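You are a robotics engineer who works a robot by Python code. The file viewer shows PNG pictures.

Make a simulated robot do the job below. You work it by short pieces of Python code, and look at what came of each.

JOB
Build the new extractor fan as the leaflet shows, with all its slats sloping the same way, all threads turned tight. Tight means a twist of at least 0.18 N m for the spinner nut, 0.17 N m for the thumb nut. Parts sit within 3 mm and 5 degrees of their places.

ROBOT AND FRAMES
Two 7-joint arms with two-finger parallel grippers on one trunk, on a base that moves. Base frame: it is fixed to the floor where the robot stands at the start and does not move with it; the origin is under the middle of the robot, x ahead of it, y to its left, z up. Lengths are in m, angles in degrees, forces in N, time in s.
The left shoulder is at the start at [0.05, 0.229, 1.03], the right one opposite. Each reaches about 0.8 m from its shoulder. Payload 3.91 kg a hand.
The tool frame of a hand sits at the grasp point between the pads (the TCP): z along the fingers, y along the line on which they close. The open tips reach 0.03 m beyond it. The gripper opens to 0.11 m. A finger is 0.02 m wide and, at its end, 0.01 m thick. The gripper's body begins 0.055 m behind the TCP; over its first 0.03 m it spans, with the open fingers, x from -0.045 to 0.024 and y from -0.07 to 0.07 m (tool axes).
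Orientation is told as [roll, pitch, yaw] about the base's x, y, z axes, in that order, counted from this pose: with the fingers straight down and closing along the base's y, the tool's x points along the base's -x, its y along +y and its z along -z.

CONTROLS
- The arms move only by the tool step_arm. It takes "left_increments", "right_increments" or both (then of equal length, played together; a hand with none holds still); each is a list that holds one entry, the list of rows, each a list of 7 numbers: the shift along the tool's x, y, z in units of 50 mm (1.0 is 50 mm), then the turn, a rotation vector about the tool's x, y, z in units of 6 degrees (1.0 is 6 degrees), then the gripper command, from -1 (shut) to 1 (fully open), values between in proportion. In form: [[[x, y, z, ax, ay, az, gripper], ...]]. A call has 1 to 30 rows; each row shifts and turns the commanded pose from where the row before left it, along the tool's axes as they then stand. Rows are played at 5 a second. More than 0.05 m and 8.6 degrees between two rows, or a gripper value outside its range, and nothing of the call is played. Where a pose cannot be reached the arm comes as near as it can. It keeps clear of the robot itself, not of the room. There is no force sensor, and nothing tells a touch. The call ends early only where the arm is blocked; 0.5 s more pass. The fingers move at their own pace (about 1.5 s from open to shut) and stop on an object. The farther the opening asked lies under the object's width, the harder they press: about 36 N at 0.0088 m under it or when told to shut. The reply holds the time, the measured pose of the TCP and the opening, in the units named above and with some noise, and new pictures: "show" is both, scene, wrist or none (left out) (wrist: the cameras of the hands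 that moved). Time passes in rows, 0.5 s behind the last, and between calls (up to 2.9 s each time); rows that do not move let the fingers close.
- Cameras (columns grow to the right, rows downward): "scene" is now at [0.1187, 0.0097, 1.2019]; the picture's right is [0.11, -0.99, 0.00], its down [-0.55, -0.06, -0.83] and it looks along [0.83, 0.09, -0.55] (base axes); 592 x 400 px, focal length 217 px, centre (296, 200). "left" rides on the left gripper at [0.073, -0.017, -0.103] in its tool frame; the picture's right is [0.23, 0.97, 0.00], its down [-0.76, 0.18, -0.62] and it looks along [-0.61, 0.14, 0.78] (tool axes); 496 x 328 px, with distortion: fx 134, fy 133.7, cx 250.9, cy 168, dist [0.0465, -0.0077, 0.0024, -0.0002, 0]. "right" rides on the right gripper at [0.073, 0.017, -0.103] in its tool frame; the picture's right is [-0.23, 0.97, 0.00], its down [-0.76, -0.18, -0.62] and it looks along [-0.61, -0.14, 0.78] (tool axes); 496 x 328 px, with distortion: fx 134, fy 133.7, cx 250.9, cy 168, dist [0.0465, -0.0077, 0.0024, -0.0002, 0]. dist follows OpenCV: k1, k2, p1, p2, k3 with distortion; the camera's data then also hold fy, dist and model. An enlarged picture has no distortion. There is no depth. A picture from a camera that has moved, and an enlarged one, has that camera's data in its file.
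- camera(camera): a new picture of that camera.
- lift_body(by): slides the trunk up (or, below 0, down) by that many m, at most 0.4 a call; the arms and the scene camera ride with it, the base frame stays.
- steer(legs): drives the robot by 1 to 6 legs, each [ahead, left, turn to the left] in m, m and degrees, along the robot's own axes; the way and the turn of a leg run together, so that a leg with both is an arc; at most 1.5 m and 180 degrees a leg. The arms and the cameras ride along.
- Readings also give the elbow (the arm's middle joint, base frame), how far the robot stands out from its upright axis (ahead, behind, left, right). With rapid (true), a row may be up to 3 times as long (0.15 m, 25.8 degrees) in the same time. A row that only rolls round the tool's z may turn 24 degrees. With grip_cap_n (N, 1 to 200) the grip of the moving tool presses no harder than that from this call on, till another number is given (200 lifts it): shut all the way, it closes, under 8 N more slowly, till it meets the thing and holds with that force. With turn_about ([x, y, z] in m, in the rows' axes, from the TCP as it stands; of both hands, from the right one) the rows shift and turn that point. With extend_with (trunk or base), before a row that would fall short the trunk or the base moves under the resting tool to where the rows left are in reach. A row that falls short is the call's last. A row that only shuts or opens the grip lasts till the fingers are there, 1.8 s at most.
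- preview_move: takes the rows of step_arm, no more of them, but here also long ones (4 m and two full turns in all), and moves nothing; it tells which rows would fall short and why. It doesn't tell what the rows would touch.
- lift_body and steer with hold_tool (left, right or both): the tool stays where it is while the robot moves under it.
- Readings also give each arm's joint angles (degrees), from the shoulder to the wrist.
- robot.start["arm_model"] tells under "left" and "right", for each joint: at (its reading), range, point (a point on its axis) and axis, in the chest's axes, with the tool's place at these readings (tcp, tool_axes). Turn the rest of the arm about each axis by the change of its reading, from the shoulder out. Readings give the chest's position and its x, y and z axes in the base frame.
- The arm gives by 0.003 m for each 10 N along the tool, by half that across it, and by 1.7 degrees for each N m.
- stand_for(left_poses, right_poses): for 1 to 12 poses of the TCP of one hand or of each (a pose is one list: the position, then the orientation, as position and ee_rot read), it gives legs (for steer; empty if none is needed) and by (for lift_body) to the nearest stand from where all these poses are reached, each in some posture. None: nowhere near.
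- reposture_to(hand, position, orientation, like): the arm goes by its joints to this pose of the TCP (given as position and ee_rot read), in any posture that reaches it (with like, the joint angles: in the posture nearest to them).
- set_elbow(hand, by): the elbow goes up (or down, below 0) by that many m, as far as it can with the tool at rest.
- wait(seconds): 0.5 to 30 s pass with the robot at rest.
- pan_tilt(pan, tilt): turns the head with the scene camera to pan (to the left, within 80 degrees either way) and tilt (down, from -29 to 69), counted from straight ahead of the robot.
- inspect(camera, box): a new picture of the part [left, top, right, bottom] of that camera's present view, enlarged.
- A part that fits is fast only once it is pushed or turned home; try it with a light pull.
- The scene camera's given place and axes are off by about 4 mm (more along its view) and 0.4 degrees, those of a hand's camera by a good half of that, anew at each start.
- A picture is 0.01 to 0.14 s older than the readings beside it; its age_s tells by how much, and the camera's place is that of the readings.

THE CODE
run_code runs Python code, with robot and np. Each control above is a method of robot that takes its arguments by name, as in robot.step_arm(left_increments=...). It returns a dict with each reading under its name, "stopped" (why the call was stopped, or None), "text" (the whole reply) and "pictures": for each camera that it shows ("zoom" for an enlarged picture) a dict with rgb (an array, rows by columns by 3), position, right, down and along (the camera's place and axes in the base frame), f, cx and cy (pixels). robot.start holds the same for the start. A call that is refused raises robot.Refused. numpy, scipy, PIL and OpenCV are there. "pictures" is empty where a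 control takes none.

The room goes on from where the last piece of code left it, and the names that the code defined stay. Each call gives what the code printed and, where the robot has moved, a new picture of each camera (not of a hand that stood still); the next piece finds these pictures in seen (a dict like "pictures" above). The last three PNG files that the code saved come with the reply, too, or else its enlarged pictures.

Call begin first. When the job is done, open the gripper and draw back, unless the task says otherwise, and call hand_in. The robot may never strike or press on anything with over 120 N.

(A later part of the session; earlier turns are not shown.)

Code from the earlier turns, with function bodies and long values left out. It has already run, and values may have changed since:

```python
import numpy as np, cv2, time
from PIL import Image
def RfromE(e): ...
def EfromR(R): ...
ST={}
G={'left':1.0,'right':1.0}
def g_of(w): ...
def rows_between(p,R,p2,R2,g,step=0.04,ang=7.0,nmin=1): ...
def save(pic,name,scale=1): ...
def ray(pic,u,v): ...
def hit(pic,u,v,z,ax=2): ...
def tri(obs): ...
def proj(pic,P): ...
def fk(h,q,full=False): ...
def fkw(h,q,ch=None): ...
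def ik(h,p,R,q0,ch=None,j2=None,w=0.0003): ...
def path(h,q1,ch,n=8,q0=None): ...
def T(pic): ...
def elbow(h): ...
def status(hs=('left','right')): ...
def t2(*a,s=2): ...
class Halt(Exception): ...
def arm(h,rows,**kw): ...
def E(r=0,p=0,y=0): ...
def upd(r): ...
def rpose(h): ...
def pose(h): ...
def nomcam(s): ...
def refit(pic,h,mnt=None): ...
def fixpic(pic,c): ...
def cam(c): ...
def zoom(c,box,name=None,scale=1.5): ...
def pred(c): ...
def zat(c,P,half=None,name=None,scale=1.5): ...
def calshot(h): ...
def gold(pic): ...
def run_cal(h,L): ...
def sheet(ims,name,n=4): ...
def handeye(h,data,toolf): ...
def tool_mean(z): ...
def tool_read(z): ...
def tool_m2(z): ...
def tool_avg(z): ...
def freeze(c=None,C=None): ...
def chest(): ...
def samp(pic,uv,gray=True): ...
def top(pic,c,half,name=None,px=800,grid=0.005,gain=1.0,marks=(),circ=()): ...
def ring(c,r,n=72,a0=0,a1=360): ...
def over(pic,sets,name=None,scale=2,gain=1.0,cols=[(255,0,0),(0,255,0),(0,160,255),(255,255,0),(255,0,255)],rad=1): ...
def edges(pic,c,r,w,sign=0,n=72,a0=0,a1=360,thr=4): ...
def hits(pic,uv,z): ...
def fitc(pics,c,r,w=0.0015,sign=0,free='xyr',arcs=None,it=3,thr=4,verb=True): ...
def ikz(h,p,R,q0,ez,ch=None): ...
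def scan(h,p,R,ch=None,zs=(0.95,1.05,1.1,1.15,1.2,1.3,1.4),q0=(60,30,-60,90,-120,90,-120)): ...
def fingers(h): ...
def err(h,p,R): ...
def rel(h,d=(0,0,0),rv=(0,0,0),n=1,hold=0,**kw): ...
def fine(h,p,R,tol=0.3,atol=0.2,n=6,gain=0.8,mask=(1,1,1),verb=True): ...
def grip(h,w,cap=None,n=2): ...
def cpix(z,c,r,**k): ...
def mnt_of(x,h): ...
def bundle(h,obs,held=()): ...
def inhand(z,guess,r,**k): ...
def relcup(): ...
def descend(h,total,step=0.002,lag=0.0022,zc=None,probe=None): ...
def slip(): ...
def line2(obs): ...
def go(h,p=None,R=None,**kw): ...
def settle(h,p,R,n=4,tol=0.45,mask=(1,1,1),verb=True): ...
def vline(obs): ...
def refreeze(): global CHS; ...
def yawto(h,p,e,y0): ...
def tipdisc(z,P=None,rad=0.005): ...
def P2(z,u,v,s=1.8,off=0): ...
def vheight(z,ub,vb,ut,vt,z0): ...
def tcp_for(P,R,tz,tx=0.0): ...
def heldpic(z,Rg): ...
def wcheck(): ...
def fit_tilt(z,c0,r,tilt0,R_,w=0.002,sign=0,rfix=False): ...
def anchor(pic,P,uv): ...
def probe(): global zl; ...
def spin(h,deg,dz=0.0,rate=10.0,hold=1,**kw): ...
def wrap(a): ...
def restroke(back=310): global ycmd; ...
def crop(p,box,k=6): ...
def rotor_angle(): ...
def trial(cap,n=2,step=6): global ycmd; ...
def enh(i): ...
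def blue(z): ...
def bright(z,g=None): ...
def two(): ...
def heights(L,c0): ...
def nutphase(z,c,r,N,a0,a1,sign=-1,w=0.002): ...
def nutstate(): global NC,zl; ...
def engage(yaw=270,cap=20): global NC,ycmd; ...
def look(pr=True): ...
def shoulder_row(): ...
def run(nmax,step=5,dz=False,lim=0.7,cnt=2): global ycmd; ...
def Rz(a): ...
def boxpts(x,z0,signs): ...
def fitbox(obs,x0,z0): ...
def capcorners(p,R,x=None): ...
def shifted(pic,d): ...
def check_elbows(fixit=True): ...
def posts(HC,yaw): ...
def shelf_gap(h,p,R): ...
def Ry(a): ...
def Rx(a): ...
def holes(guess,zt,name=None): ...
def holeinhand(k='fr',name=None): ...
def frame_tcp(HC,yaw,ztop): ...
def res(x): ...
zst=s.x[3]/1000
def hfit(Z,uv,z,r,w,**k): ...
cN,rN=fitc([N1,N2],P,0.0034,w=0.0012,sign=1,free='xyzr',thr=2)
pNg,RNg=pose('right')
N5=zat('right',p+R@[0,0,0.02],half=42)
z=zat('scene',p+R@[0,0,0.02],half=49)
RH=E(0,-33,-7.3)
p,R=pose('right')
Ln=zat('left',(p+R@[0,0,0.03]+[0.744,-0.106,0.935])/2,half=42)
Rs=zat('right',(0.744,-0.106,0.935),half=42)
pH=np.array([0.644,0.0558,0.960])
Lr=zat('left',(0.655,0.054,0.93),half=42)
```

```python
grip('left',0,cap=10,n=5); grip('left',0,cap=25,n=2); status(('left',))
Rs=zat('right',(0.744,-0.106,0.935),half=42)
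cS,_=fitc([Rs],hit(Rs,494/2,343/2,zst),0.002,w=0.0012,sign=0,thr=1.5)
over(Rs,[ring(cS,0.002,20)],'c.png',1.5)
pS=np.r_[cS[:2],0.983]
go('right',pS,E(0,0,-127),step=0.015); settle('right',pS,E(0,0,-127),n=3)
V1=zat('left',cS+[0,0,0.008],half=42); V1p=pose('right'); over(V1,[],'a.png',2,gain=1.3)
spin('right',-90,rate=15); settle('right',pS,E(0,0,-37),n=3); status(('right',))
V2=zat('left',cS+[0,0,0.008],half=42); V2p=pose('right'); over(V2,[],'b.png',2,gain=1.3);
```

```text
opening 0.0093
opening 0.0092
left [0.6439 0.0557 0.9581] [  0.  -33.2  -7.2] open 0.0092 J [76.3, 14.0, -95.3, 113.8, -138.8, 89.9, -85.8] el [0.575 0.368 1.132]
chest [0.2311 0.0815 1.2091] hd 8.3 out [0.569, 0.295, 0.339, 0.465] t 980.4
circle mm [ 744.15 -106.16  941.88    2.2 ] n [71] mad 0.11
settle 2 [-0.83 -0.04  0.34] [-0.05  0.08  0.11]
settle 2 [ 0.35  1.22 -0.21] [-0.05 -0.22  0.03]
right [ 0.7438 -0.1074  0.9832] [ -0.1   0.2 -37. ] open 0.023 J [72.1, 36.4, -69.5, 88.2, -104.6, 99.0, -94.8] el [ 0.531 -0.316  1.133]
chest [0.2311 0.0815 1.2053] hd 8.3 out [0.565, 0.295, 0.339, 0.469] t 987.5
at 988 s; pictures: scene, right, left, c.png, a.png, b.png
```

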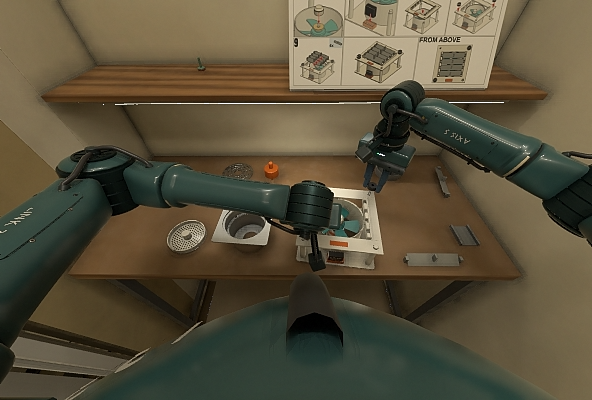

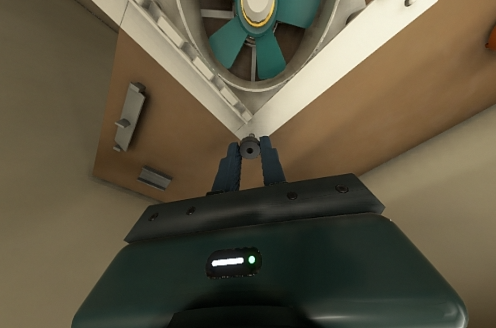

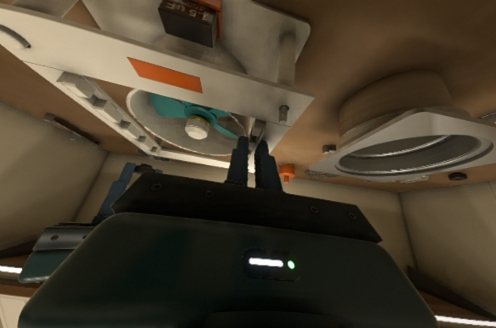

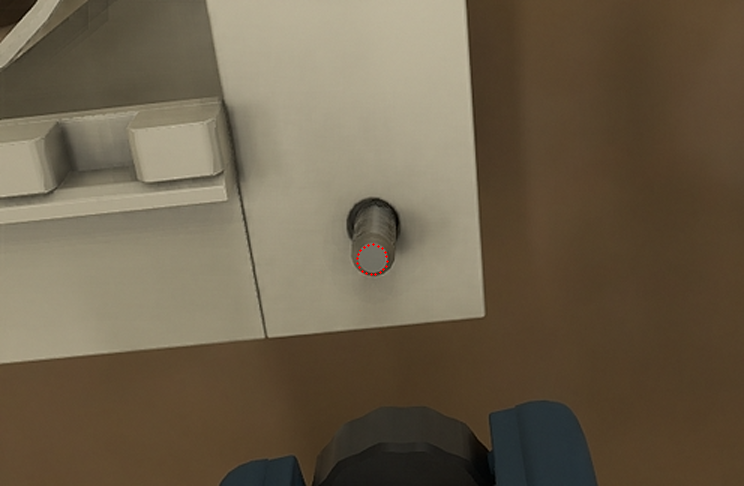

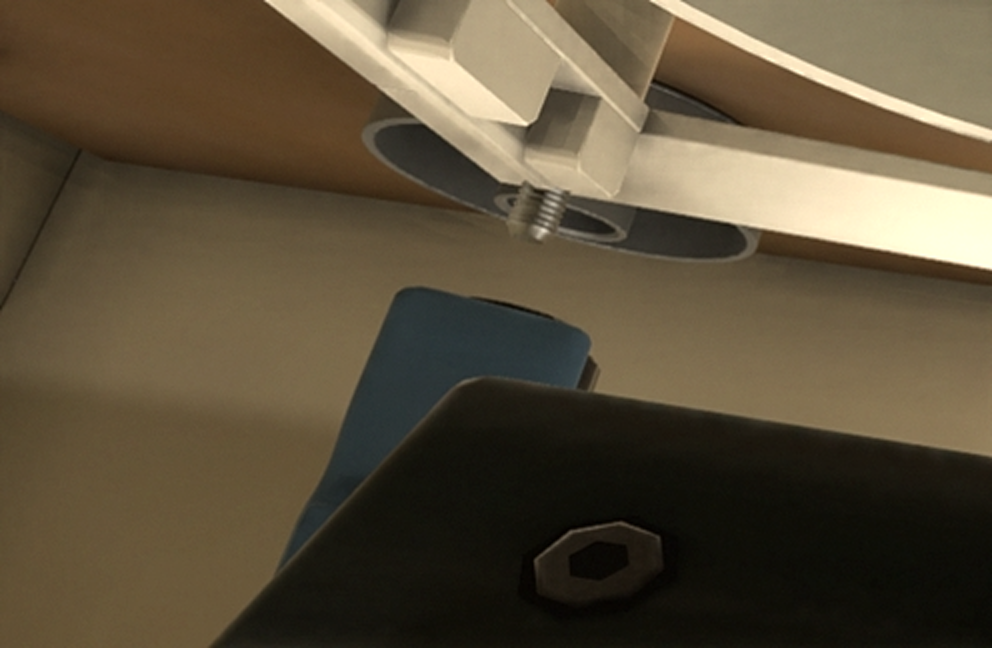

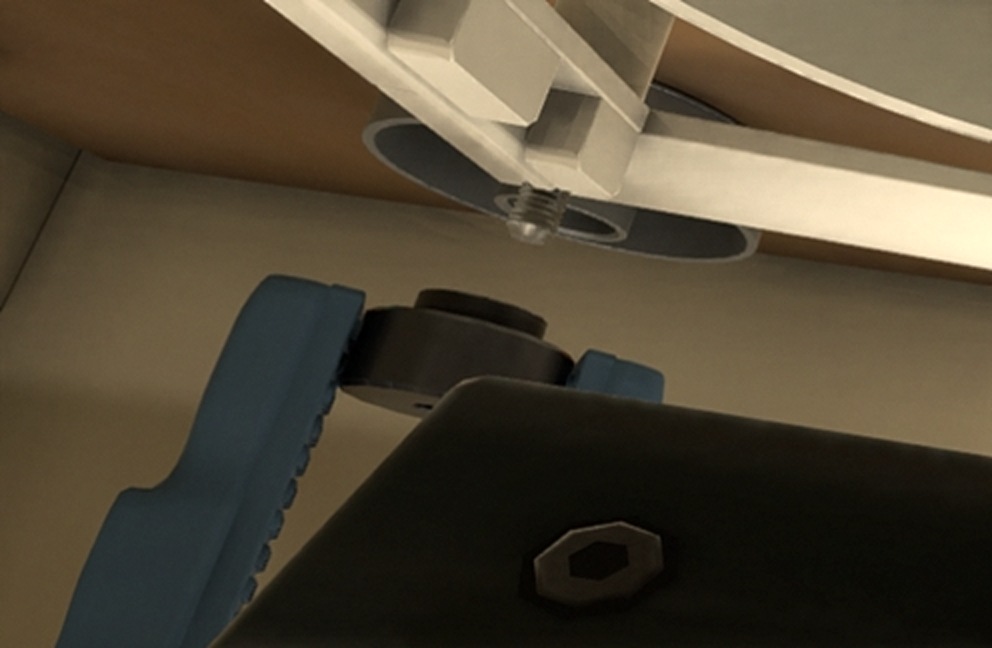

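```python
def side(pic,c,half,name=None,px=700,gain=1.0,grid=0.002,marks=()):
    """vertical plane through c, square to the line of sight; right = viewer's right"""
    c=np.array(c);d=c-pic['position'];d[2]=0;d/=np.linalg.norm(d);r=np.array([d[1],-d[0],0])
    s=(np.arange(px)+0.5)/px*2*half-half;A,B=np.meshgrid(s,-s)
    P=c+A[...,None]*r+B[...,None]*np.array([0,0,1.])
    im=np.clip(samp(pic,proj(pic,P.reshape(-1,3)).reshape(px,px,2))*gain,0,255).astype(np.uint8)
    k=px/2/half;n=int(half/grid)
    for i in range(-n,n+1):
        for j in range(-n,n+1): cv2.circle(im,(int(px/2+i*grid*k),int(px/2+j*grid*k)),1 if (i%5 or j%5) else 2,(0,255,255) if (i and j) else (255,0,0),-1)
    if name: Image.fromarray(im).save(name)
    return im
cL=hit(V2,528/2,238/2,cS[0],0); print(cL,cS)
A1=anchor(V1,cS,(528/2,238/2));A2=anchor(V2,cS,(528/2,238/2))
a=side(A1,cS+[0,0,0.01],0.024,gain=1.8,px=600);b=side(A2,cS+[0,0,0.01],0.024,gain=1.8,px=600)
Image.fromarray(np.hstack([a,b])).save('a.png')
d=cS-V2['position'];d[2]=0;d/=np.linalg.norm(d);rr=np.array([d[1],-d[0],0]);print('view dir',d,'right',rr,'tcp offs',(V1p[0]-cS)@rr,(V2p[0]-cS)@rr,V1p[0],V2p[0])
p,R=pose('right');Nh=zat('right',p+R@[0,0,0.02],half=42);Nh['hand']='right'
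for tz in (0.016,0.018,0.020,0.022):
    print(tz,inhand(Nh,(0.0,0,tz),0.0035,w=0.003,sign=1,thr=2)[0])
save(Nh,'b.png',2)
```

```text
[ 0.7441 -0.1054  0.9372] [ 0.7441 -0.1062  0.9419]
view dir [ 0.8091 -0.5877  0.    ] right [-0.5877 -0.8091  0.    ] tcp offs -0.0005239958633836251 0.001196819449017088 [ 0.745  -0.1061  0.9827] [ 0.7438 -0.1074  0.9832]
circle mm [ -2.45   0.23 -16.     3.6 ] n [72] mad 0.031
0.016 [0.0024 0.0002 0.016 ]
circle mm [ -1.27  -0.06 -18.     3.66] n [72] mad 0.032
0.018 [ 0.0013 -0.0001  0.018 ]
circle mm [ -0.09  -0.34 -20.     3.72] n [72] mad 0.033
0.02 [ 0.0001 -0.0003  0.02  ]
circle mm [  1.08  -0.63 -22.     3.78] n [72] mad 0.032
0.022 [-0.0011 -0.0006  0.022 ]
at 988 s; pictures: a.png, b.png
```

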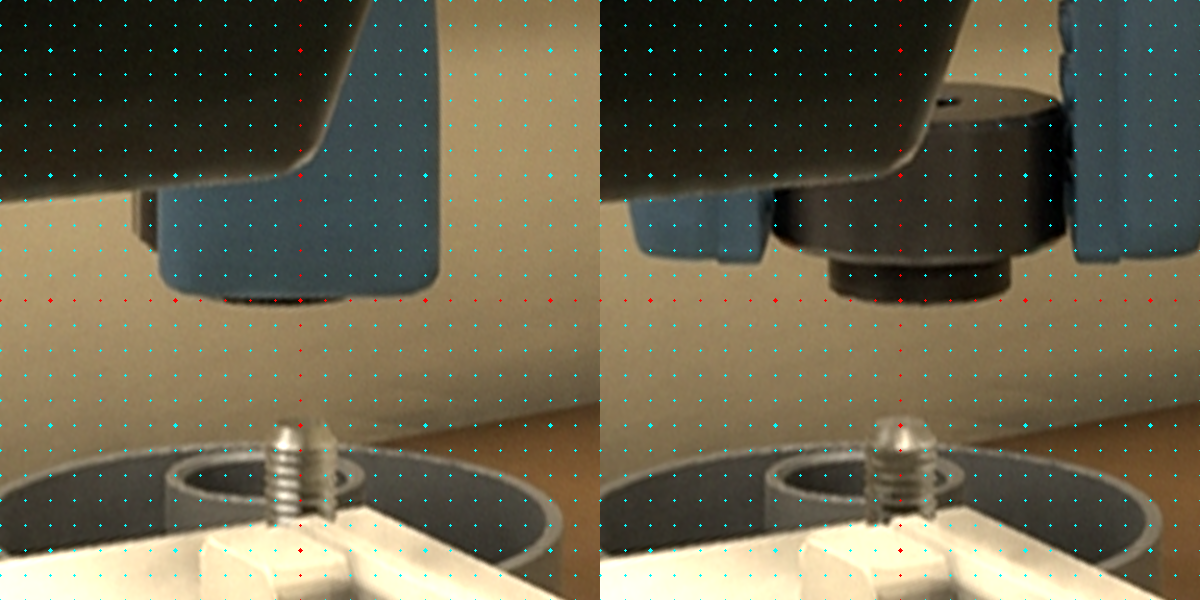

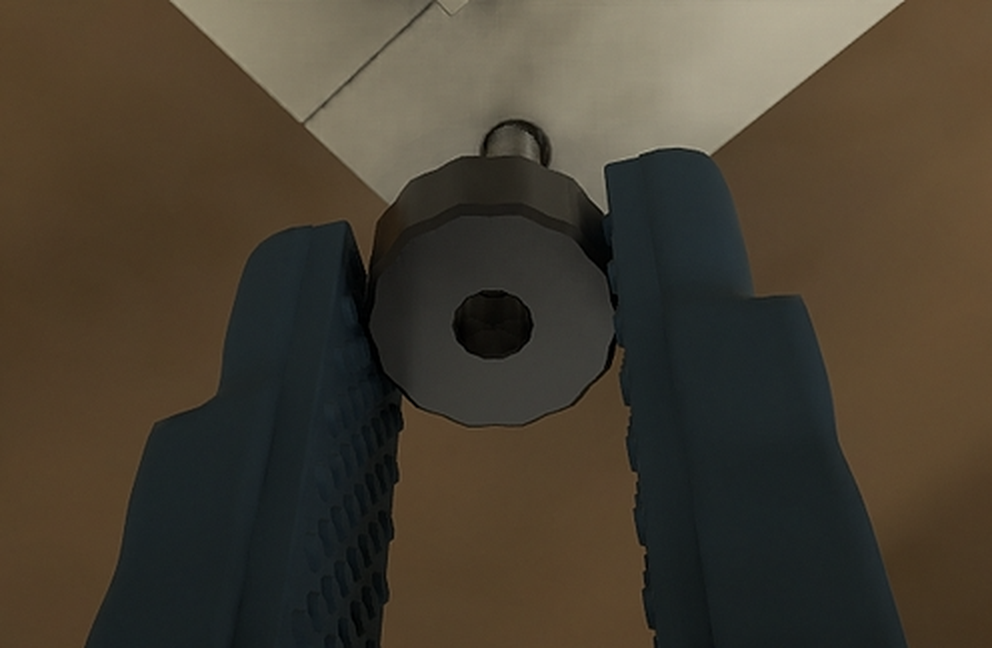

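```python
SB=np.array([0.7442,-0.1057,0])
def nut_tcp(S,yaw,z,dx=0.0013):
    R=E(0,0,yaw);return np.r_[S[:2],z]-R@[dx,0,0],R
spin('right',-60,rate=15)
p,R=nut_tcp(SB,23,0.976); go('right',p,R,step=0.005); settle('right',p,R); status(('right',))
def sideview(S,name=None,z=0.008,px=600,gain=1.8):
    V=zat('left',cS+[0,0,0.008],half=42); A=dict(V);A['position']=V['position']+ANC
    return side(A,cS+[0,0,z],0.024,name,px=px,gain=gain)
ANC=A2['position']-V2['position']
a=sideview(cS)
zc=descend('right',0.012,step=0.001,lag=0.0018)
b=sideview(cS); Image.fromarray(np.hstack([a,b])).save('a.png')
p,R=pose('right');Nh=zat('right',p+R@[0,0,0.02],half=42);over(Nh,[],'b.png',2,gain=1.5);
```

```text
settle 3 [-0.12 -0.38 -0.52] [ 0.17 -0.2   0.08]
right [ 0.7455 -0.1048  0.9765] [-0.1  0.3 22.9] open 0.023 J [74.5, 36.5, -74.2, 87.5, -102.7, 96.0, -154.2] el [ 0.534 -0.315  1.142]
chest [0.2311 0.0815 1.2053] hd 8.3 out [0.563, 0.295, 0.339, 0.468] t 991.9
cmd 975.5 [ 745.4 -106.2  975.8] [-0.1  0.2 22.9] lag 0.3 0.023 
cmd 974.5 [ 745.5 -106.   974.4] [-0.1  0.2 22.9] lag -0.1 0.023 
cmd 973.5 [ 745.7 -104.6  973.5] [-0.1  0.1 22.9] lag 0.0 0.023 
cmd 972.5 [ 745.2 -104.5  972.2] [-0.1  0.2 22.9] lag -0.3 0.023 
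cmd 971.5 [ 745.3 -104.5  971.4] [-0.1  0.2 22.9] lag -0.1 0.023 
cmd 970.5 [ 745.2 -105.4  970.7] [-0.   0.1 22.9] lag 0.1 0.023 
cmd 969.5 [ 745.4 -105.6  970.7] [-0.1  0.  22.9] lag 1.1 0.023 
cmd 968.5 [ 745.6 -104.4  968.7] [-0.2  0.  22.9] lag 0.2 0.023 
cmd 967.5 [ 745.2 -104.4  967.9] [-0.2  0.1 22.9] lag 0.4 0.023 
cmd 966.5 [ 745. -105.  967.] [-0.1  0.1 22.8] lag 0.5 0.023 
cmd 965.5 [ 745.4 -104.2  966.4] [-0.3  0.1 22.8] lag 0.9 0.023 
cmd 964.5 [ 745.1 -105.2  964.1] [-0.2  0.3 22.9] lag -0.4 0.023
at 999 s; pictures: scene, right, a.png, b.png
```

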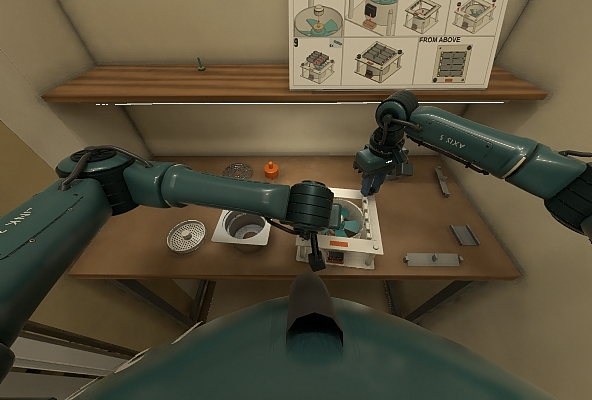

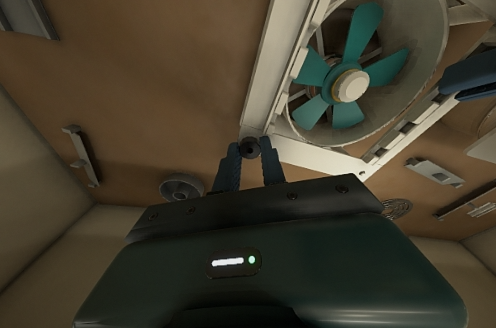

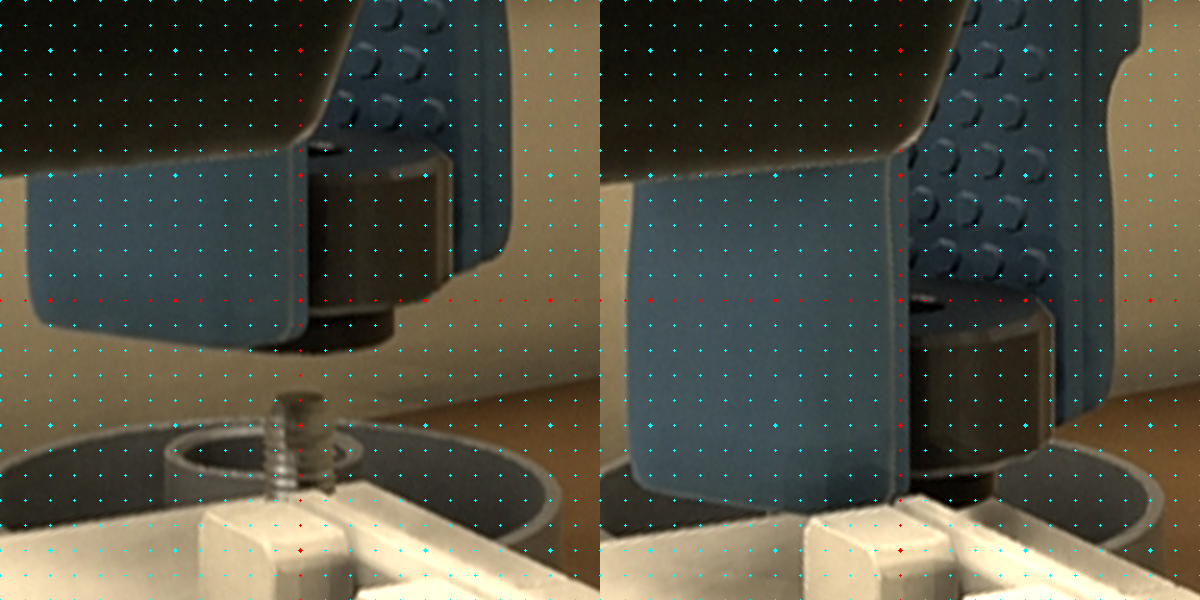

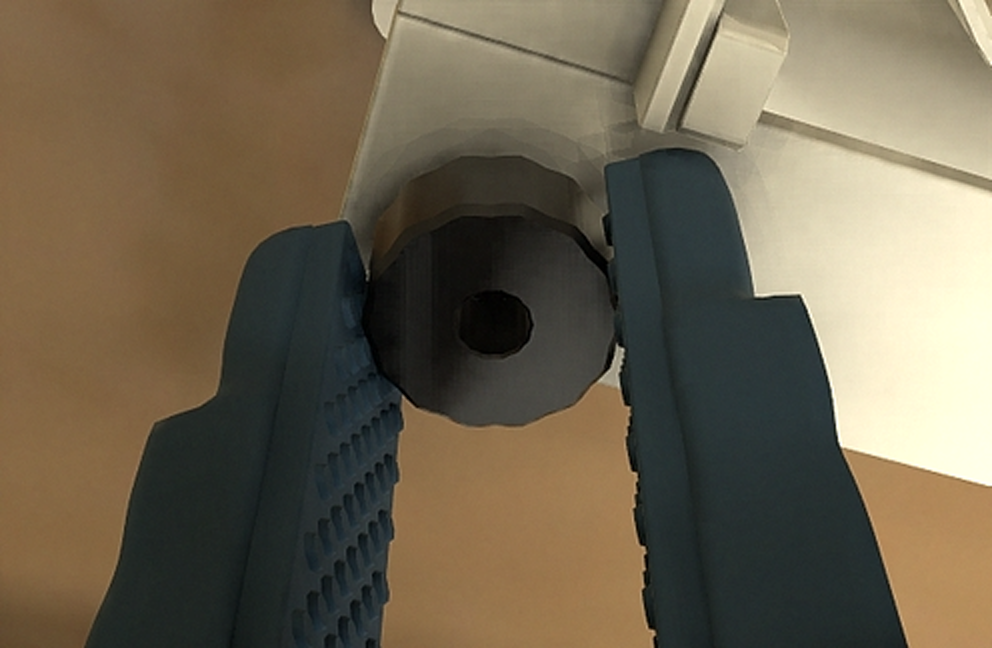

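```python
spin('right',20,rate=7,turn_about=[0.0013,0,0.03]); print(pose('right')[0],EfromR(pose('right')[1]))
zc=descend('right',0.006,step=0.001,lag=0.0018,zc=zc)
b=sideview(cS,'a.png',z=0.0)
p,R=pose('right');Nh=zat('right',p+R@[0,0,0.02],half=42);over(Nh,[],'b.png',2,gain=1.5);
```

```text
[ 0.745  -0.1063  0.9632] [0.1408 0.034  2.9277]
cmd 963.5 [ 745.5 -105.9  963.8] [ 0.3 -0.1  3. ] lag 0.3 0.023 
cmd 962.5 [ 745.5 -105.9  963.8] [ 0.3 -0.1  3. ] lag 1.3 0.023 
cmd 961.5 [ 745.7 -106.3  963.6] [ 0.3 -0.1  2.9] lag 2.1 0.023
at 1001 s; pictures: scene, right, a.png, b.png
```

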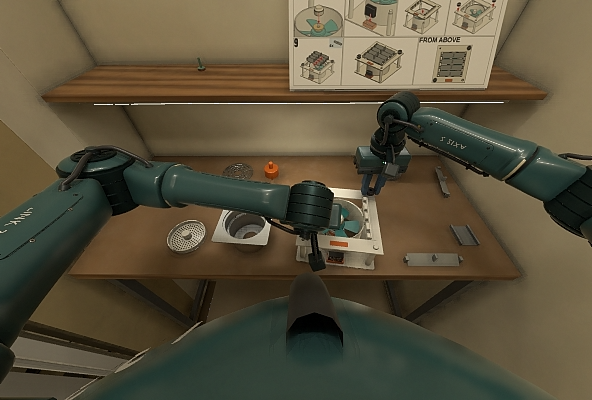

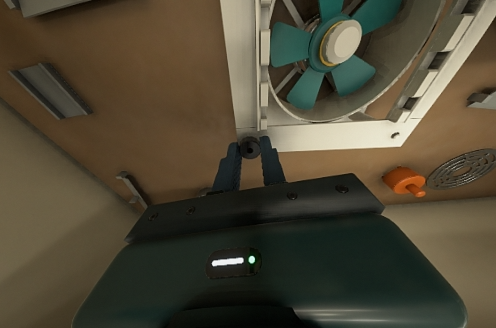

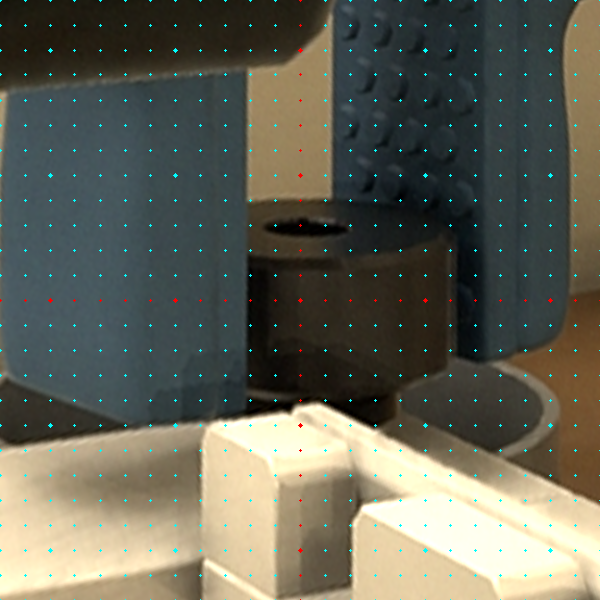

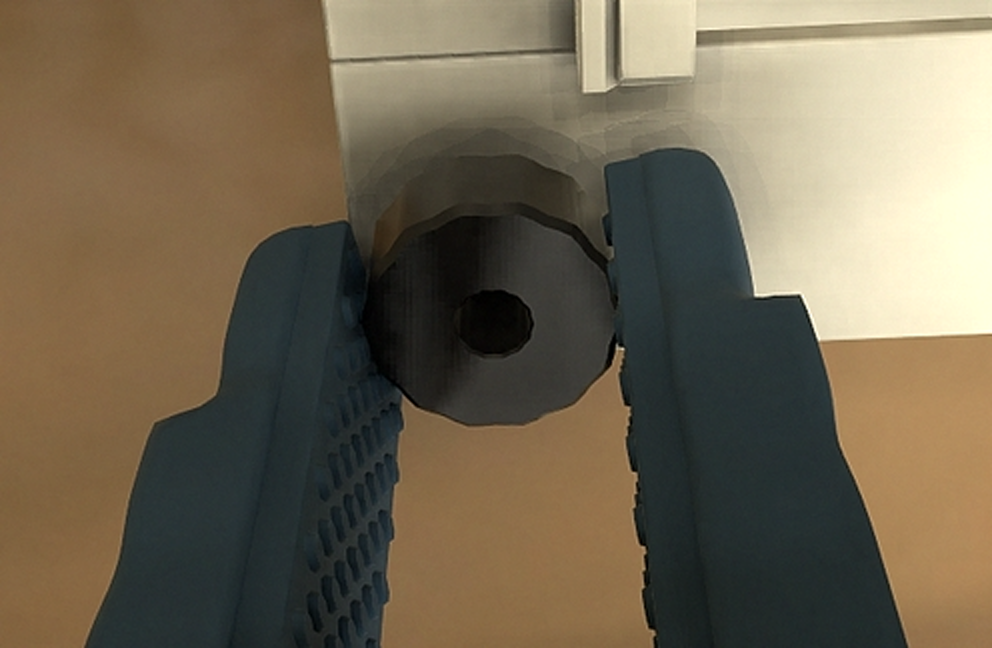

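```python
def sideraw(V,c,half=0.024,px=600):
    c=np.array(c);d=c-V['position'];d[2]=0;d/=np.linalg.norm(d);r=np.array([d[1],-d[0],0])
    s=(np.arange(px)+0.5)/px*2*half-half;A,B=np.meshgrid(s,-s)
    P=c+A[...,None]*r+B[...,None]*np.array([0,0,1.])
    return samp(V,proj(V,P.reshape(-1,3)).reshape(px,px,2))
def subpix(M):
    j,i=np.unravel_index(np.argmax(M),M.shape);o=[]
    for a,k in((M[j,:],i),(M[:,i],j)):
        o.append(k+(0.5*(a[k-1]-a[k+1])/(a[k-1]-2*a[k]+a[k+1]) if 0<k<len(a)-1 else 0))
    return np.array(o),M.max()
class Watch:
    """side view of the nut by the other hand's camera; the rail's end is the reference"""
    def __init__(s,h,c,off,refbox,holebox):
        s.h=h;s.c=c;s.off=off;im=s.img();s.t=[]
        for b in(refbox,holebox): s.t.append((im[b[1]:b[3],b[0]:b[2]].mean(2).astype(np.float32),np.array(b[:2])))
        s.first=im
    def img(s):
        V=dict(zat(s.h,s.c+[0,0,0.004],half=42));V['position']=V['position']+s.off;s.last=sideraw(V,s.c);return s.last
    def __call__(s):
        im=s.img().mean(2).astype(np.float32);o=[]
        for k,(t,b) in enumerate(s.t):
            m=40 if k==0 else 30;x0=max(b[0]-m,0);y0=max(b[1]-m,0)
            sub=im[y0:b[1]+t.shape[0]+(m if k==0 else 100),x0:b[0]+t.shape[1]+m]
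            q,sc=subpix(cv2.matchTemplate(sub,t,cv2.TM_CCOEFF_NORMED));o.append(((q+[x0,y0]-b)/12.5,sc))
        return 'ref %s(%.2f) nut dx %.2f sunk %.2f (%.2f)'%(o[0][0].round(2),o[0][1],(o[1][0]-o[0][0])[0],(o[1][0]-o[0][0])[1],o[1][1])
spin('right',40,rate=7,dz=0.0001,turn_about=[0.0013,0,0.03]); print(pose('right')[0],EfromR(pose('right')[1]))
W=Watch('left',cS,ANC,(205,445,440,580),(255,212,360,245))
print(W()); im1=W.last
spin('right',37,rate=7,dz=0.0001,turn_about=[0.0013,0,0.03]); print(pose('right')[0],EfromR(pose('right')[1]))
rel('right',[0,0,0.002],hold=1); grip('right',0.029,n=4)
spin('right',-37,rate=19); settle('right',np.r_[SB[:2],0.9625],E(0,0,-37),n=3)
print(W()); Image.fromarray(np.clip(np.hstack([im1,W.last])*1.8,0,255).astype(np.uint8)).save('a.png')
p,R=pose('right');Nh=zat('right',p+R@[0,0,0.02],half=42);over(Nh,[],'b.png',2,gain=1.5);
```

```text
[ 0.7449 -0.1069  0.9642] [  0.0952  -0.4513 -36.8062]
ref [0. 0.](1.00) nut dx 0.01 sunk -0.01 (0.99)
[ 0.7441 -0.1079  0.9634] [  0.0775   0.0511 -73.9415]
opening 0.0288
settle 2 [-0.31 -0.32 -0.78] [ 0.17 -0.04  0.19]
ref [-0.18  0.21](1.00) nut dx -0.13 sunk 0.00 (0.90)
at 1008 s; pictures: scene, right, a.png, b.png
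```

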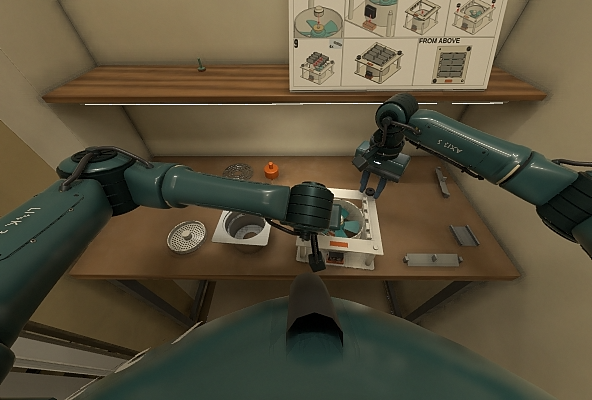

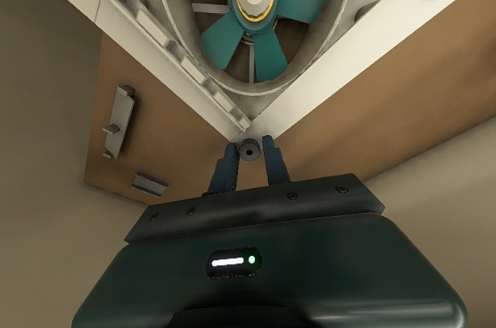

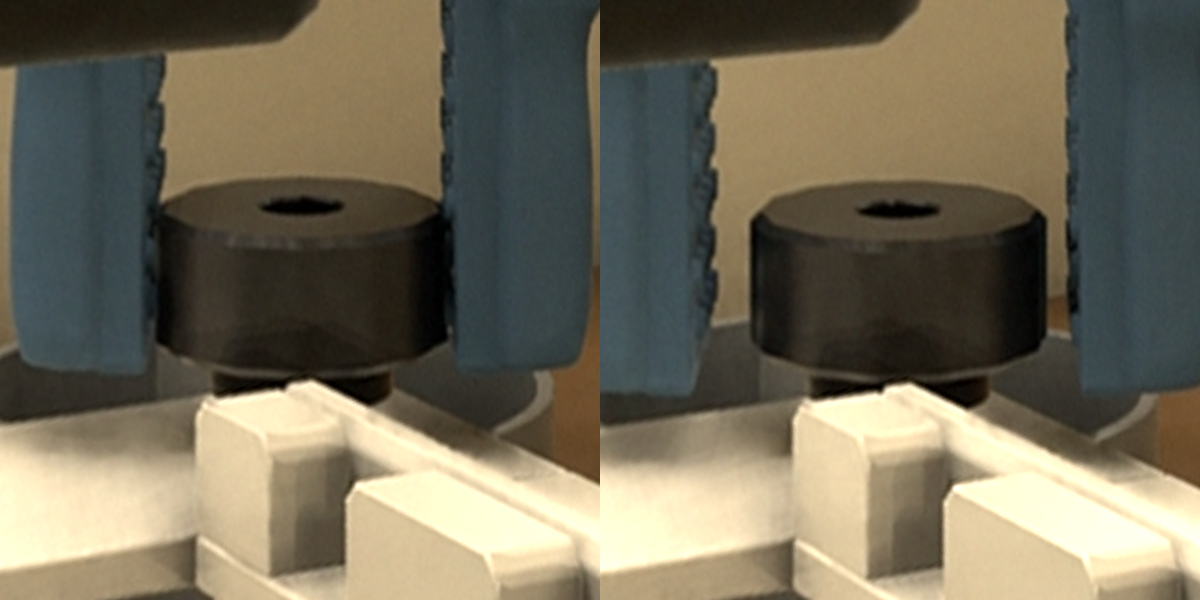

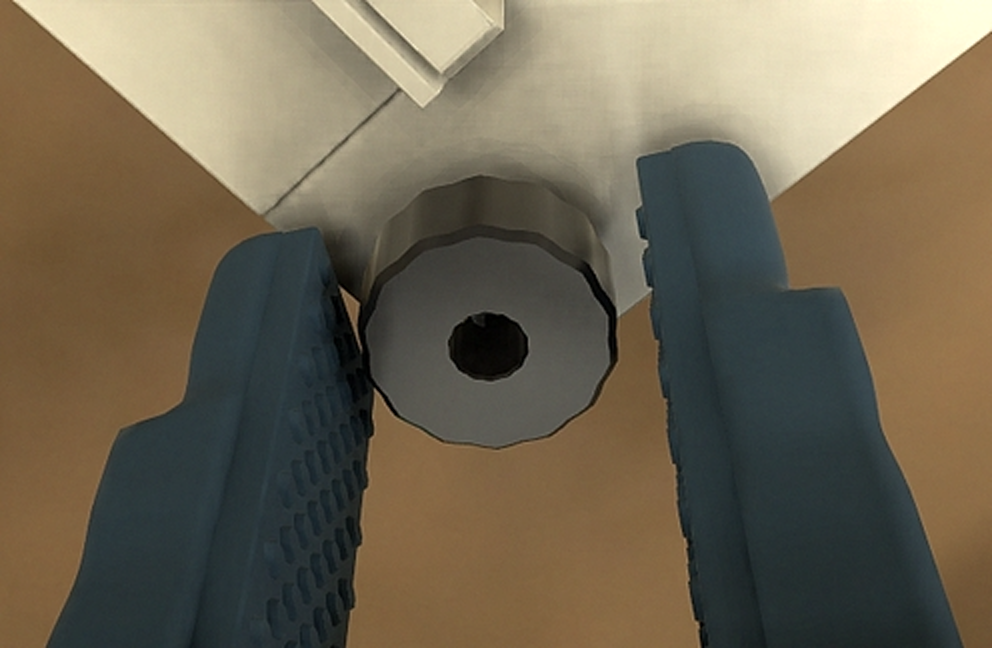

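```python
W=Watch('left',cS,ANC,(200,420,440,580),(245,190,355,232)); print(W())
def nutpos(h,tz):
    p,R=pose(h);z=zat(h,p+R@[0,0,0.018],half=42);z['hand']=h
    q=dict(z);F=np.diag([-1.,1,-1]);q['tool']=(np.zeros(3),F);q=refit(q,h)
    c,r=fitc([q],F@np.array([0,0,tz]),0.0036,w=0.003,sign=1,thr=2,verb=False)
    e=edges(q,c-[0,0,0.0003],0.0116,0.0012,0,n=240,thr=1.5);P=hits(q,e,c[2]-0.0003)[:,:2]-c[:2]
    a=np.arctan2(P[:,1],P[:,0]);rr=np.hypot(*P.T);m=(np.cos(a)>0.45)
    A=np.stack([np.ones(m.sum()),np.cos(a[m]),np.sin(a[m]),np.cos(14*a[m]),np.sin(14*a[m])],1);k=np.linalg.lstsq(A,rr[m],rcond=None)[0]
    return (F@c*1000)[:2].round(2),round(float(np.degrees(np.arctan2(k[4],k[3]))/14),1),round(float(np.hypot(k[3],k[4])*1000),2),z
def Z7(h,g=None): return [0,0,0,0,0,0,G[h] if g is None else g]
def stroke(h,deg=77.14,press=0.0015,sink=0.0002,cap=16,wo=0.029,back1=37.0):
    """starts open at the middle of the sector, ends so"""
    go_=g_of(wo);n=int(np.ceil(deg/13));b2=deg-back1
    rows=[[0,0,0,0,0,-b2/2/6,go_]]*2+[Z7(h,go_)]+[Z7(h,-1)]*2+[[0,0,press/0.05,0,0,0,-1]]+[[0,0,0,0,0,deg/n/6,-1]]*n+[Z7(h,-1)]*2
    G[h]=-1.;r=arm(h,rows,grip_cap_n=cap)
    if r['stopped']: raise Halt(r['stopped'])
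    p,R=pose(h);op=ST[h+'_opening'];ph=nutpos(h,0.017)
    rows=[[0,0,-(press-sink)/0.05,0,0,0,-1],Z7(h,-1),Z7(h,go_),Z7(h,go_)]+[[0,0,0,0,0,-back1/2/6,go_]]*2
    G[h]=go_;r=arm(h,rows)
    if r['stopped']: raise Halt(r['stopped'])
    print((p*1000).round(1),EfromR(R).round(1),op,'held',ph[:3],'|',W(),flush=True)
print(nutpos('right',0.017)[:3])
for i in range(5): stroke('right',sink=0.0001)
status(); Image.fromarray(np.clip(np.hstack([W.first,W.last])*1.8,0,255).astype(np.uint8)).save('a.png')
```

```text
ref [-0. -0.](1.00) nut dx 0.00 sunk 0.00 (1.00)
(array([-0.32, -0.85]), -8.6, 0.18)
[ 744.  -105.9  962. ] [ -0.2  -0.3 -74.4] 0.0225 held (array([-0.55, -0.11]), 1.1, 0.18) | ref [-1.07  1.14](1.00) nut dx -0.08 sunk 0.13 (0.99)
[ 744.1 -105.2  961.3] [ -0.3   0.  -74.4] 0.0233 held (array([-1.59, -0.09]), 1.6, 0.19) | ref [0.07 0.19](1.00) nut dx -0.26 sunk 0.41 (0.99)
[ 744.4 -106.3  964. ] [  0.    0.  -74.2] 0.0227 held (array([-0.55,  0.01]), 0.6, 0.19) | ref [ 0.79 -0.67](1.00) nut dx -0.06 sunk 0.53 (0.99)
[ 743.5 -105.6  963.1] [ -0.1  -0.4 -74. ] 0.0228 held (array([-0.27, -0.01]), 1.5, 0.18) | ref [-0.29 -0.9 ](1.00) nut dx 0.12 sunk 0.89 (0.99)
[ 743.6 -105.2  960.3] [ -0.2  -0.3 -74.4] 0.0227 held (array([-1.25, -0.15]), 3.2, 0.16) | ref [-0.43 -0.1 ](1.00) nut dx -0.01 sunk 1.12 (0.99)
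left [0.6441 0.0556 0.9576] [ -0.  -33.4  -7.2] open 0.0093 J [76.4, 14.0, -95.2, 113.9, -138.8, 90.0, -85.8] el [0.575 0.368 1.135]
right [ 0.7443 -0.1058  0.9618] [ -0.4  -0.3 -37.1] open 0.0288 J [70.1, 35.9, -70.7, 87.5, -106.7, 96.7, -94.9] el [ 0.531 -0.311  1.125]
chest [0.2311 0.0815 1.2073] hd 8.3 out [0.566, 0.295, 0.339, 0.466] t 1035.3
at 1035 s; pictures: scene, a.png
```

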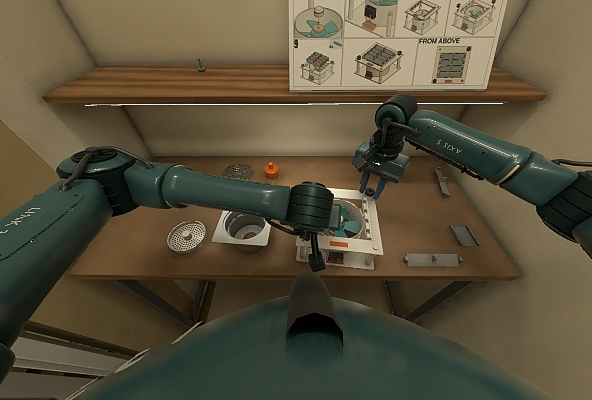

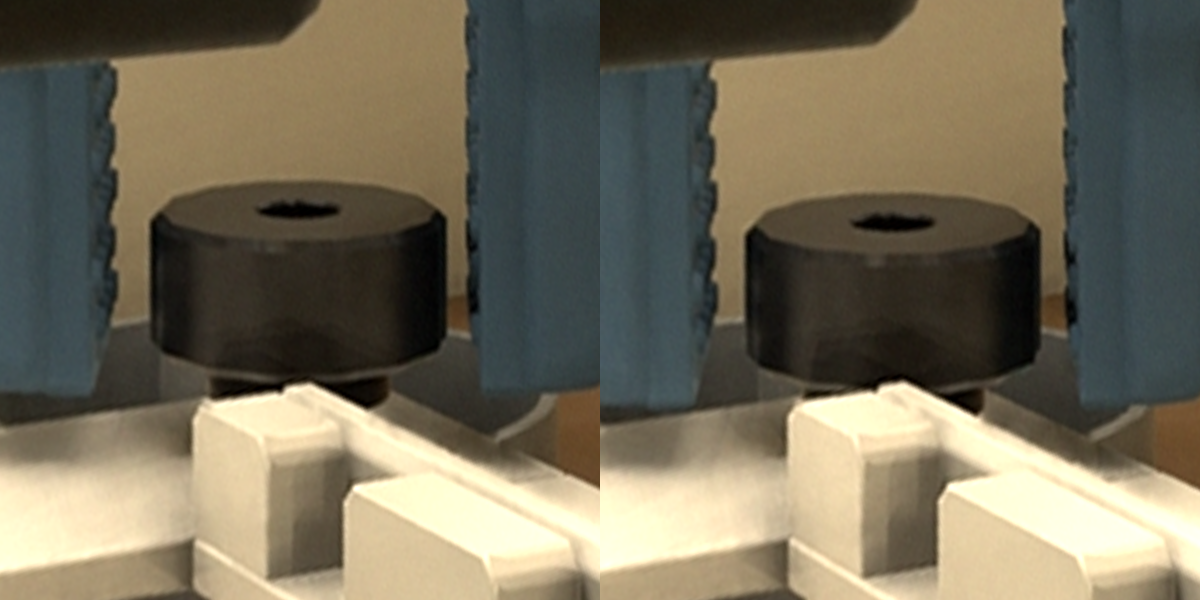

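```python
for i in range(9): stroke('right',sink=0.0001,press=0.0008)
status(); Image.fromarray(np.clip(np.hstack([W.first,W.last])*1.8,0,255).astype(np.uint8)).save('a.png')
```

```text
[ 744.2 -105.2  961.1] [ -0.2   0.2 -74.3] 0.0232 held (array([-1.26,  0.02]), 2.9, 0.18) | ref [ 0.06 -0.34](1.00) nut dx -0.22 sunk 1.27 (0.99)
[ 744.2 -105.5  963.1] [  0.   -0.3 -74.2] 0.0228 held (array([-0.68,  0.05]), 3.3, 0.16) | ref [ 0.47 -1.76](1.00) nut dx -0.10 sunk 1.41 (0.98)
[ 744.  -105.4  962.9] [ -0.2   0.1 -74.3] 0.0228 held (array([-1.09, -0.01]), 3.3, 0.18) | ref [ 0.72 -1.52](1.00) nut dx -0.15 sunk 1.52 (0.99)
[ 744.1 -105.7  963.5] [ -0.2   0.1 -74.3] 0.0233 held (array([-0.85,  0.07]), 4.0, 0.18) | ref [ 0.29 -0.62](0.99) nut dx -0.45 sunk 1.65 (0.99)
[ 744.4 -105.1  962.3] [ -0.1   0.  -74.3] 0.0228 held (array([-0.79,  0.14]), 3.2, 0.15) | ref [0.18 0.39](1.00) nut dx -0.55 sunk 1.92 (0.99)
[ 744.3 -105.   961.1] [ -0.1   0.1 -74.4] 0.0233 held (array([-1.46,  0.04]), 4.0, 0.17) | ref [0.87 0.77](1.00) nut dx -0.66 sunk 2.09 (0.98)
[ 743.9 -105.1  961.3] [ -0.3   0.1 -74.6] 0.0226 held (array([-0.44,  0.16]), 3.0, 0.17) | ref [0.45 0.29](1.00) nut dx -0.69 sunk 2.32 (0.98)
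[ 744.5 -104.9  961. ] [ -0.2  -0.  -74.5] 0.0231 held (array([-1.2 , -0.05]), 3.3, 0.18) | ref [-0.37 -0.43](1.00) nut dx -0.72 sunk 2.52 (0.98)
[ 744.4 -105.1  961. ] [ -0.2   0.2 -74.4] 0.0231 held (array([-1.53,  0.05]), 2.6, 0.18) | ref [0.23 0.06](1.00) nut dx -0.67 sunk 2.71 (0.99)
left [0.6438 0.0555 0.9583] [  0.  -33.   -7.4] open 0.0093 J [76.3, 14.0, -95.2, 113.7, -138.5, 89.8, -86.1] el [0.579 0.365 1.132]
right [ 0.7436 -0.1067  0.9617] [ -0.2  -0.1 -37.4] open 0.0289 J [69.8, 36.2, -70.7, 87.7, -106.7, 96.3, -94.7] el [ 0.529 -0.315  1.126]
chest [0.2311 0.0815 1.2094] hd 8.3 out [0.565, 0.295, 0.339, 0.468] t 1085.2
at 1085 s; pictures: scene, a.png
```

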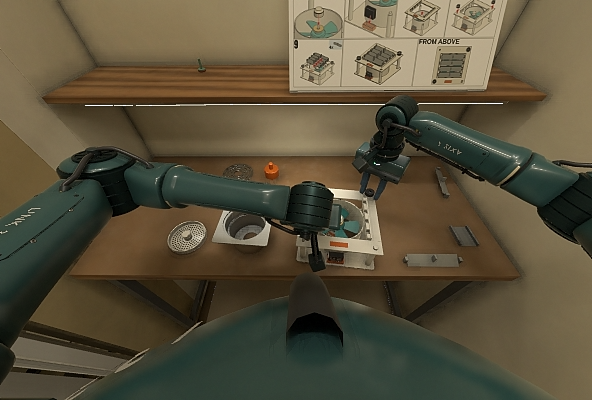

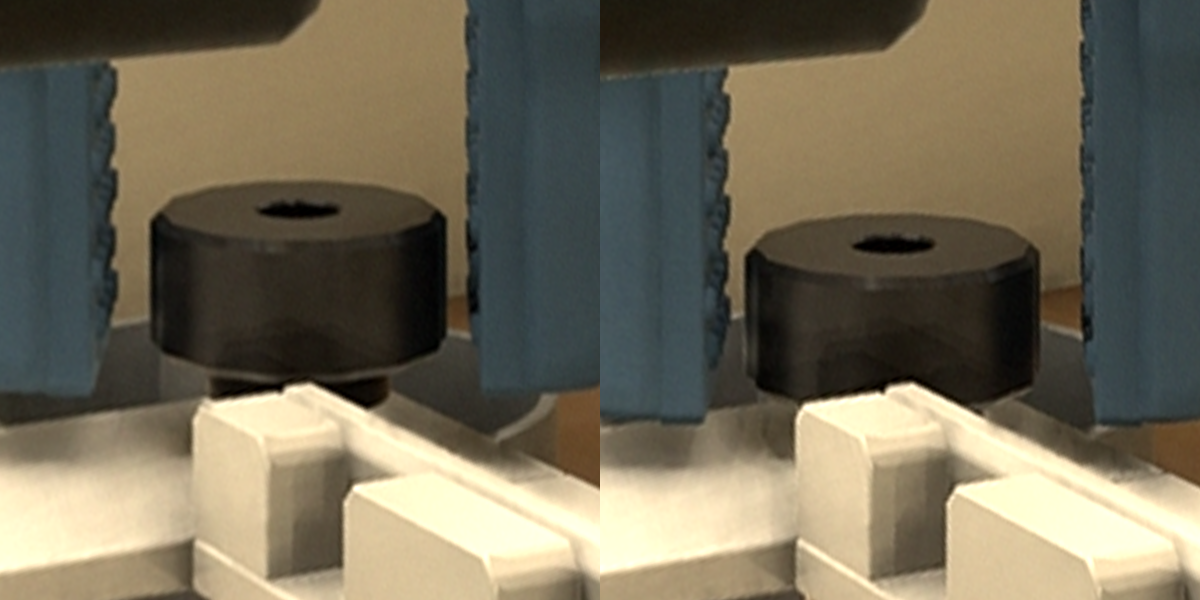

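```python
def wrapn(a,n=14): return (a+180/n)%(360/n)-180/n
def slow(h,deg=77.14,n=7,press=0.0006,sink=0.0001,cap=16,wo=0.029,back1=37.0,maxslip=14):
    go_=g_of(wo);b2=deg-back1
    rows=[[0,0,0,0,0,-b2/2/6,go_]]*2+[Z7(h,go_)]+[Z7(h,-1)]*2+[[0,0,press/0.05,0,0,0,-1],Z7(h,-1)]
    G[h]=-1.;r=arm(h,rows,grip_cap_n=cap)
    if r['stopped']: raise Halt(r['stopped'])
    ph=[nutpos(h,0.017)[1]];y0=EfromR(pose(h)[1])[2];done=0;sl=0;ops=[ST[h+'_opening']]
    for i in range(n):
        r=arm(h,[[0,0,0,0,0,deg/n/6,-1],Z7(h,-1)]);done+=deg/n
        if r['stopped']: raise Halt(r['stopped'])
        ph.append(nutpos(h,0.017)[1]);ops.append(ST[h+'_opening']);d=wrapn(ph[-1]-ph[-2]-5)+5;sl+=d
        if sl>maxslip: break
    y1=EfromR(pose(h)[1])[2]
    b=done-b2
    rows=[[0,0,-(press-sink)/0.05,0,0,0,-1],Z7(h,-1),Z7(h,go_),Z7(h,go_)]+[[0,0,0,0,0,-b/2/6,go_]]*2
    G[h]=go_;r=arm(h,rows)
    if r['stopped']: raise Halt(r['stopped'])
    print('turned %.0f'%wrap(y0-y1),'ph',ph,'slip %.1f'%sl,'op',(np.array(ops)*1000).round(1),'|',W(),flush=True);return sl
for i in range(5):
    if slow('right')>8: break
status(); Image.fromarray(np.clip(np.hstack([W.first,W.last])*1.8,0,255).astype(np.uint8)).save('a.png')
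```

```text
turned 77 ph [1.1, 2.9, 2.6, 2.4, 3.5, 2.5, 2.6, 2.5] slip 1.4 op [22.8 22.8 22.8 22.8 22.8 22.8 22.8 22.8] | ref [ 0.37 -0.56](1.00) nut dx -0.77 sunk 2.92 (0.99)
turned 77 ph [2.5, 2.8, 2.7, 2.9, 2.5, 2.6, 2.6, 2.5] slip 0.0 op [23.1 23.1 23.1 23.1 23.1 23.1 23.1 23.1] | ref [ 1.68 -0.61](1.00) nut dx -0.26 sunk 3.14 (0.98)
turned 77 ph [1.3, 2.0, 2.2, 2.1, 2.1, 1.9, 2.1, 2.1] slip 0.8 op [22.7 22.7 22.7 22.7 22.7 22.7 22.7 22.7] | ref [ 0.13 -1.39](0.99) nut dx -0.30 sunk 3.41 (0.98)
turned 55 ph [3.2, 3.5, 3.6, 3.0, 6.5, -6.9] slip 15.6 op [22.9 22.9 22.9 22.9 23.3 22.6] | ref [-0.05  0.59](0.99) nut dx -0.17 sunk 3.41 (0.98)
left [0.6433 0.0557 0.9578] [  0.  -32.9  -7.3] open 0.0093 J [76.5, 14.0, -95.0, 113.9, -138.2, 90.1, -86.0] el [0.574 0.366 1.134]
right [ 0.7434 -0.1065  0.9598] [ -0.1   0.  -37.4] open 0.0288 J [70.5, 36.4, -71.6, 87.7, -105.9, 95.8, -94.5] el [ 0.529 -0.317  1.127]
chest [0.2311 0.0815 1.2067] hd 8.3 out [0.565, 0.295, 0.339, 0.468] t 1116.2
at 1116 s; pictures: scene, a.png
```

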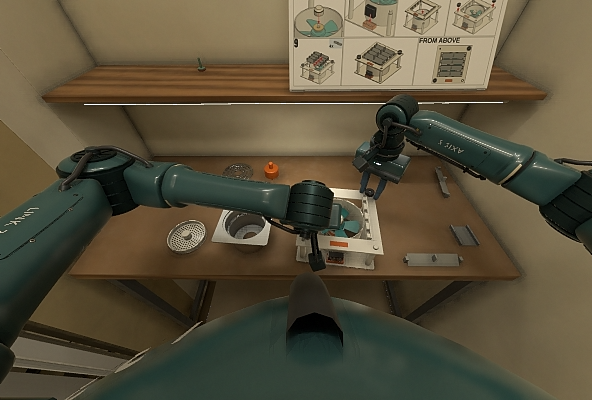

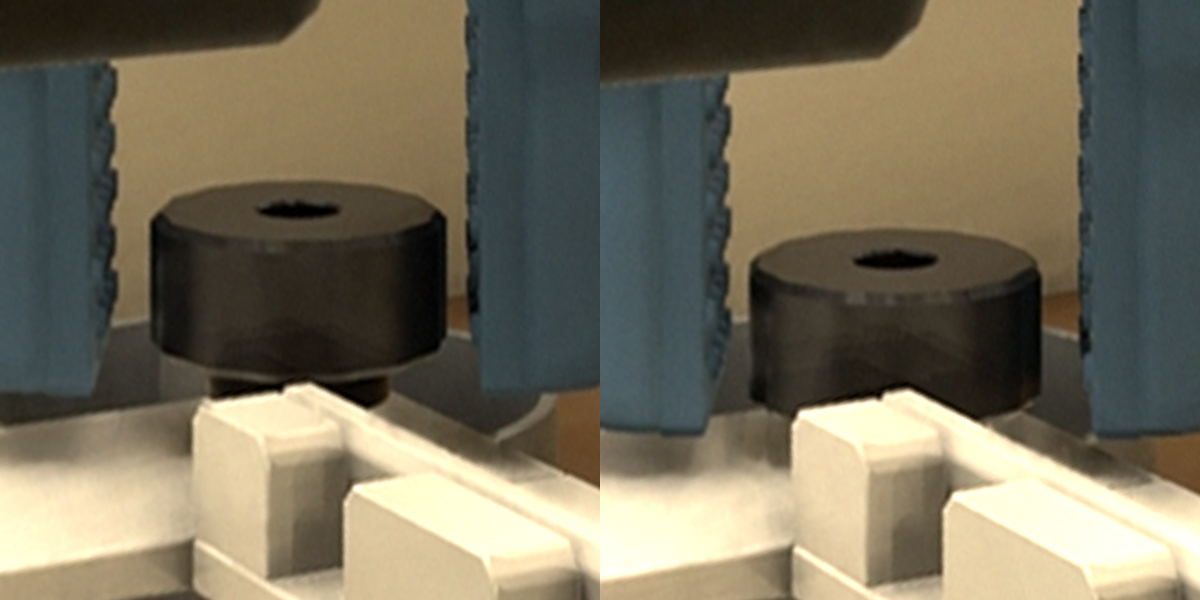

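```python
slow('right',cap=22,n=9,sink=0,maxslip=30)
status(); Image.fromarray(np.clip(np.hstack([W.first,W.last])*1.8,0,255).astype(np.uint8)).save('a.png')
```

```text
turned 77 ph [-9.6, -8.8, -9.0, -9.1, -9.8, -9.9, -9.8, -10.0, -9.7, -9.3] slip 0.3 op [22.5 22.5 22.5 22.5 22.5 22.5 22.5 22.5 22.5 22.5] | ref [0.15 0.54](1.00) nut dx -0.13 sunk 3.48 (0.97)
left [0.6437 0.056  0.958 ] [  0.  -32.9  -7.4] open 0.0093 J [76.3, 14.1, -95.2, 113.8, -138.5, 89.8, -86.1] el [0.577 0.367 1.134]
right [ 0.7444 -0.1063  0.9615] [ -0.1  -0.3 -37.4] open 0.0288 J [69.9, 36.1, -70.8, 87.6, -106.8, 96.2, -94.7] el [ 0.533 -0.312  1.125]
chest [0.2311 0.0815 1.2091] hd 8.3 out [0.566, 0.295, 0.339, 0.467] t 1125.0
at 1125 s; pictures: scene, a.png
```

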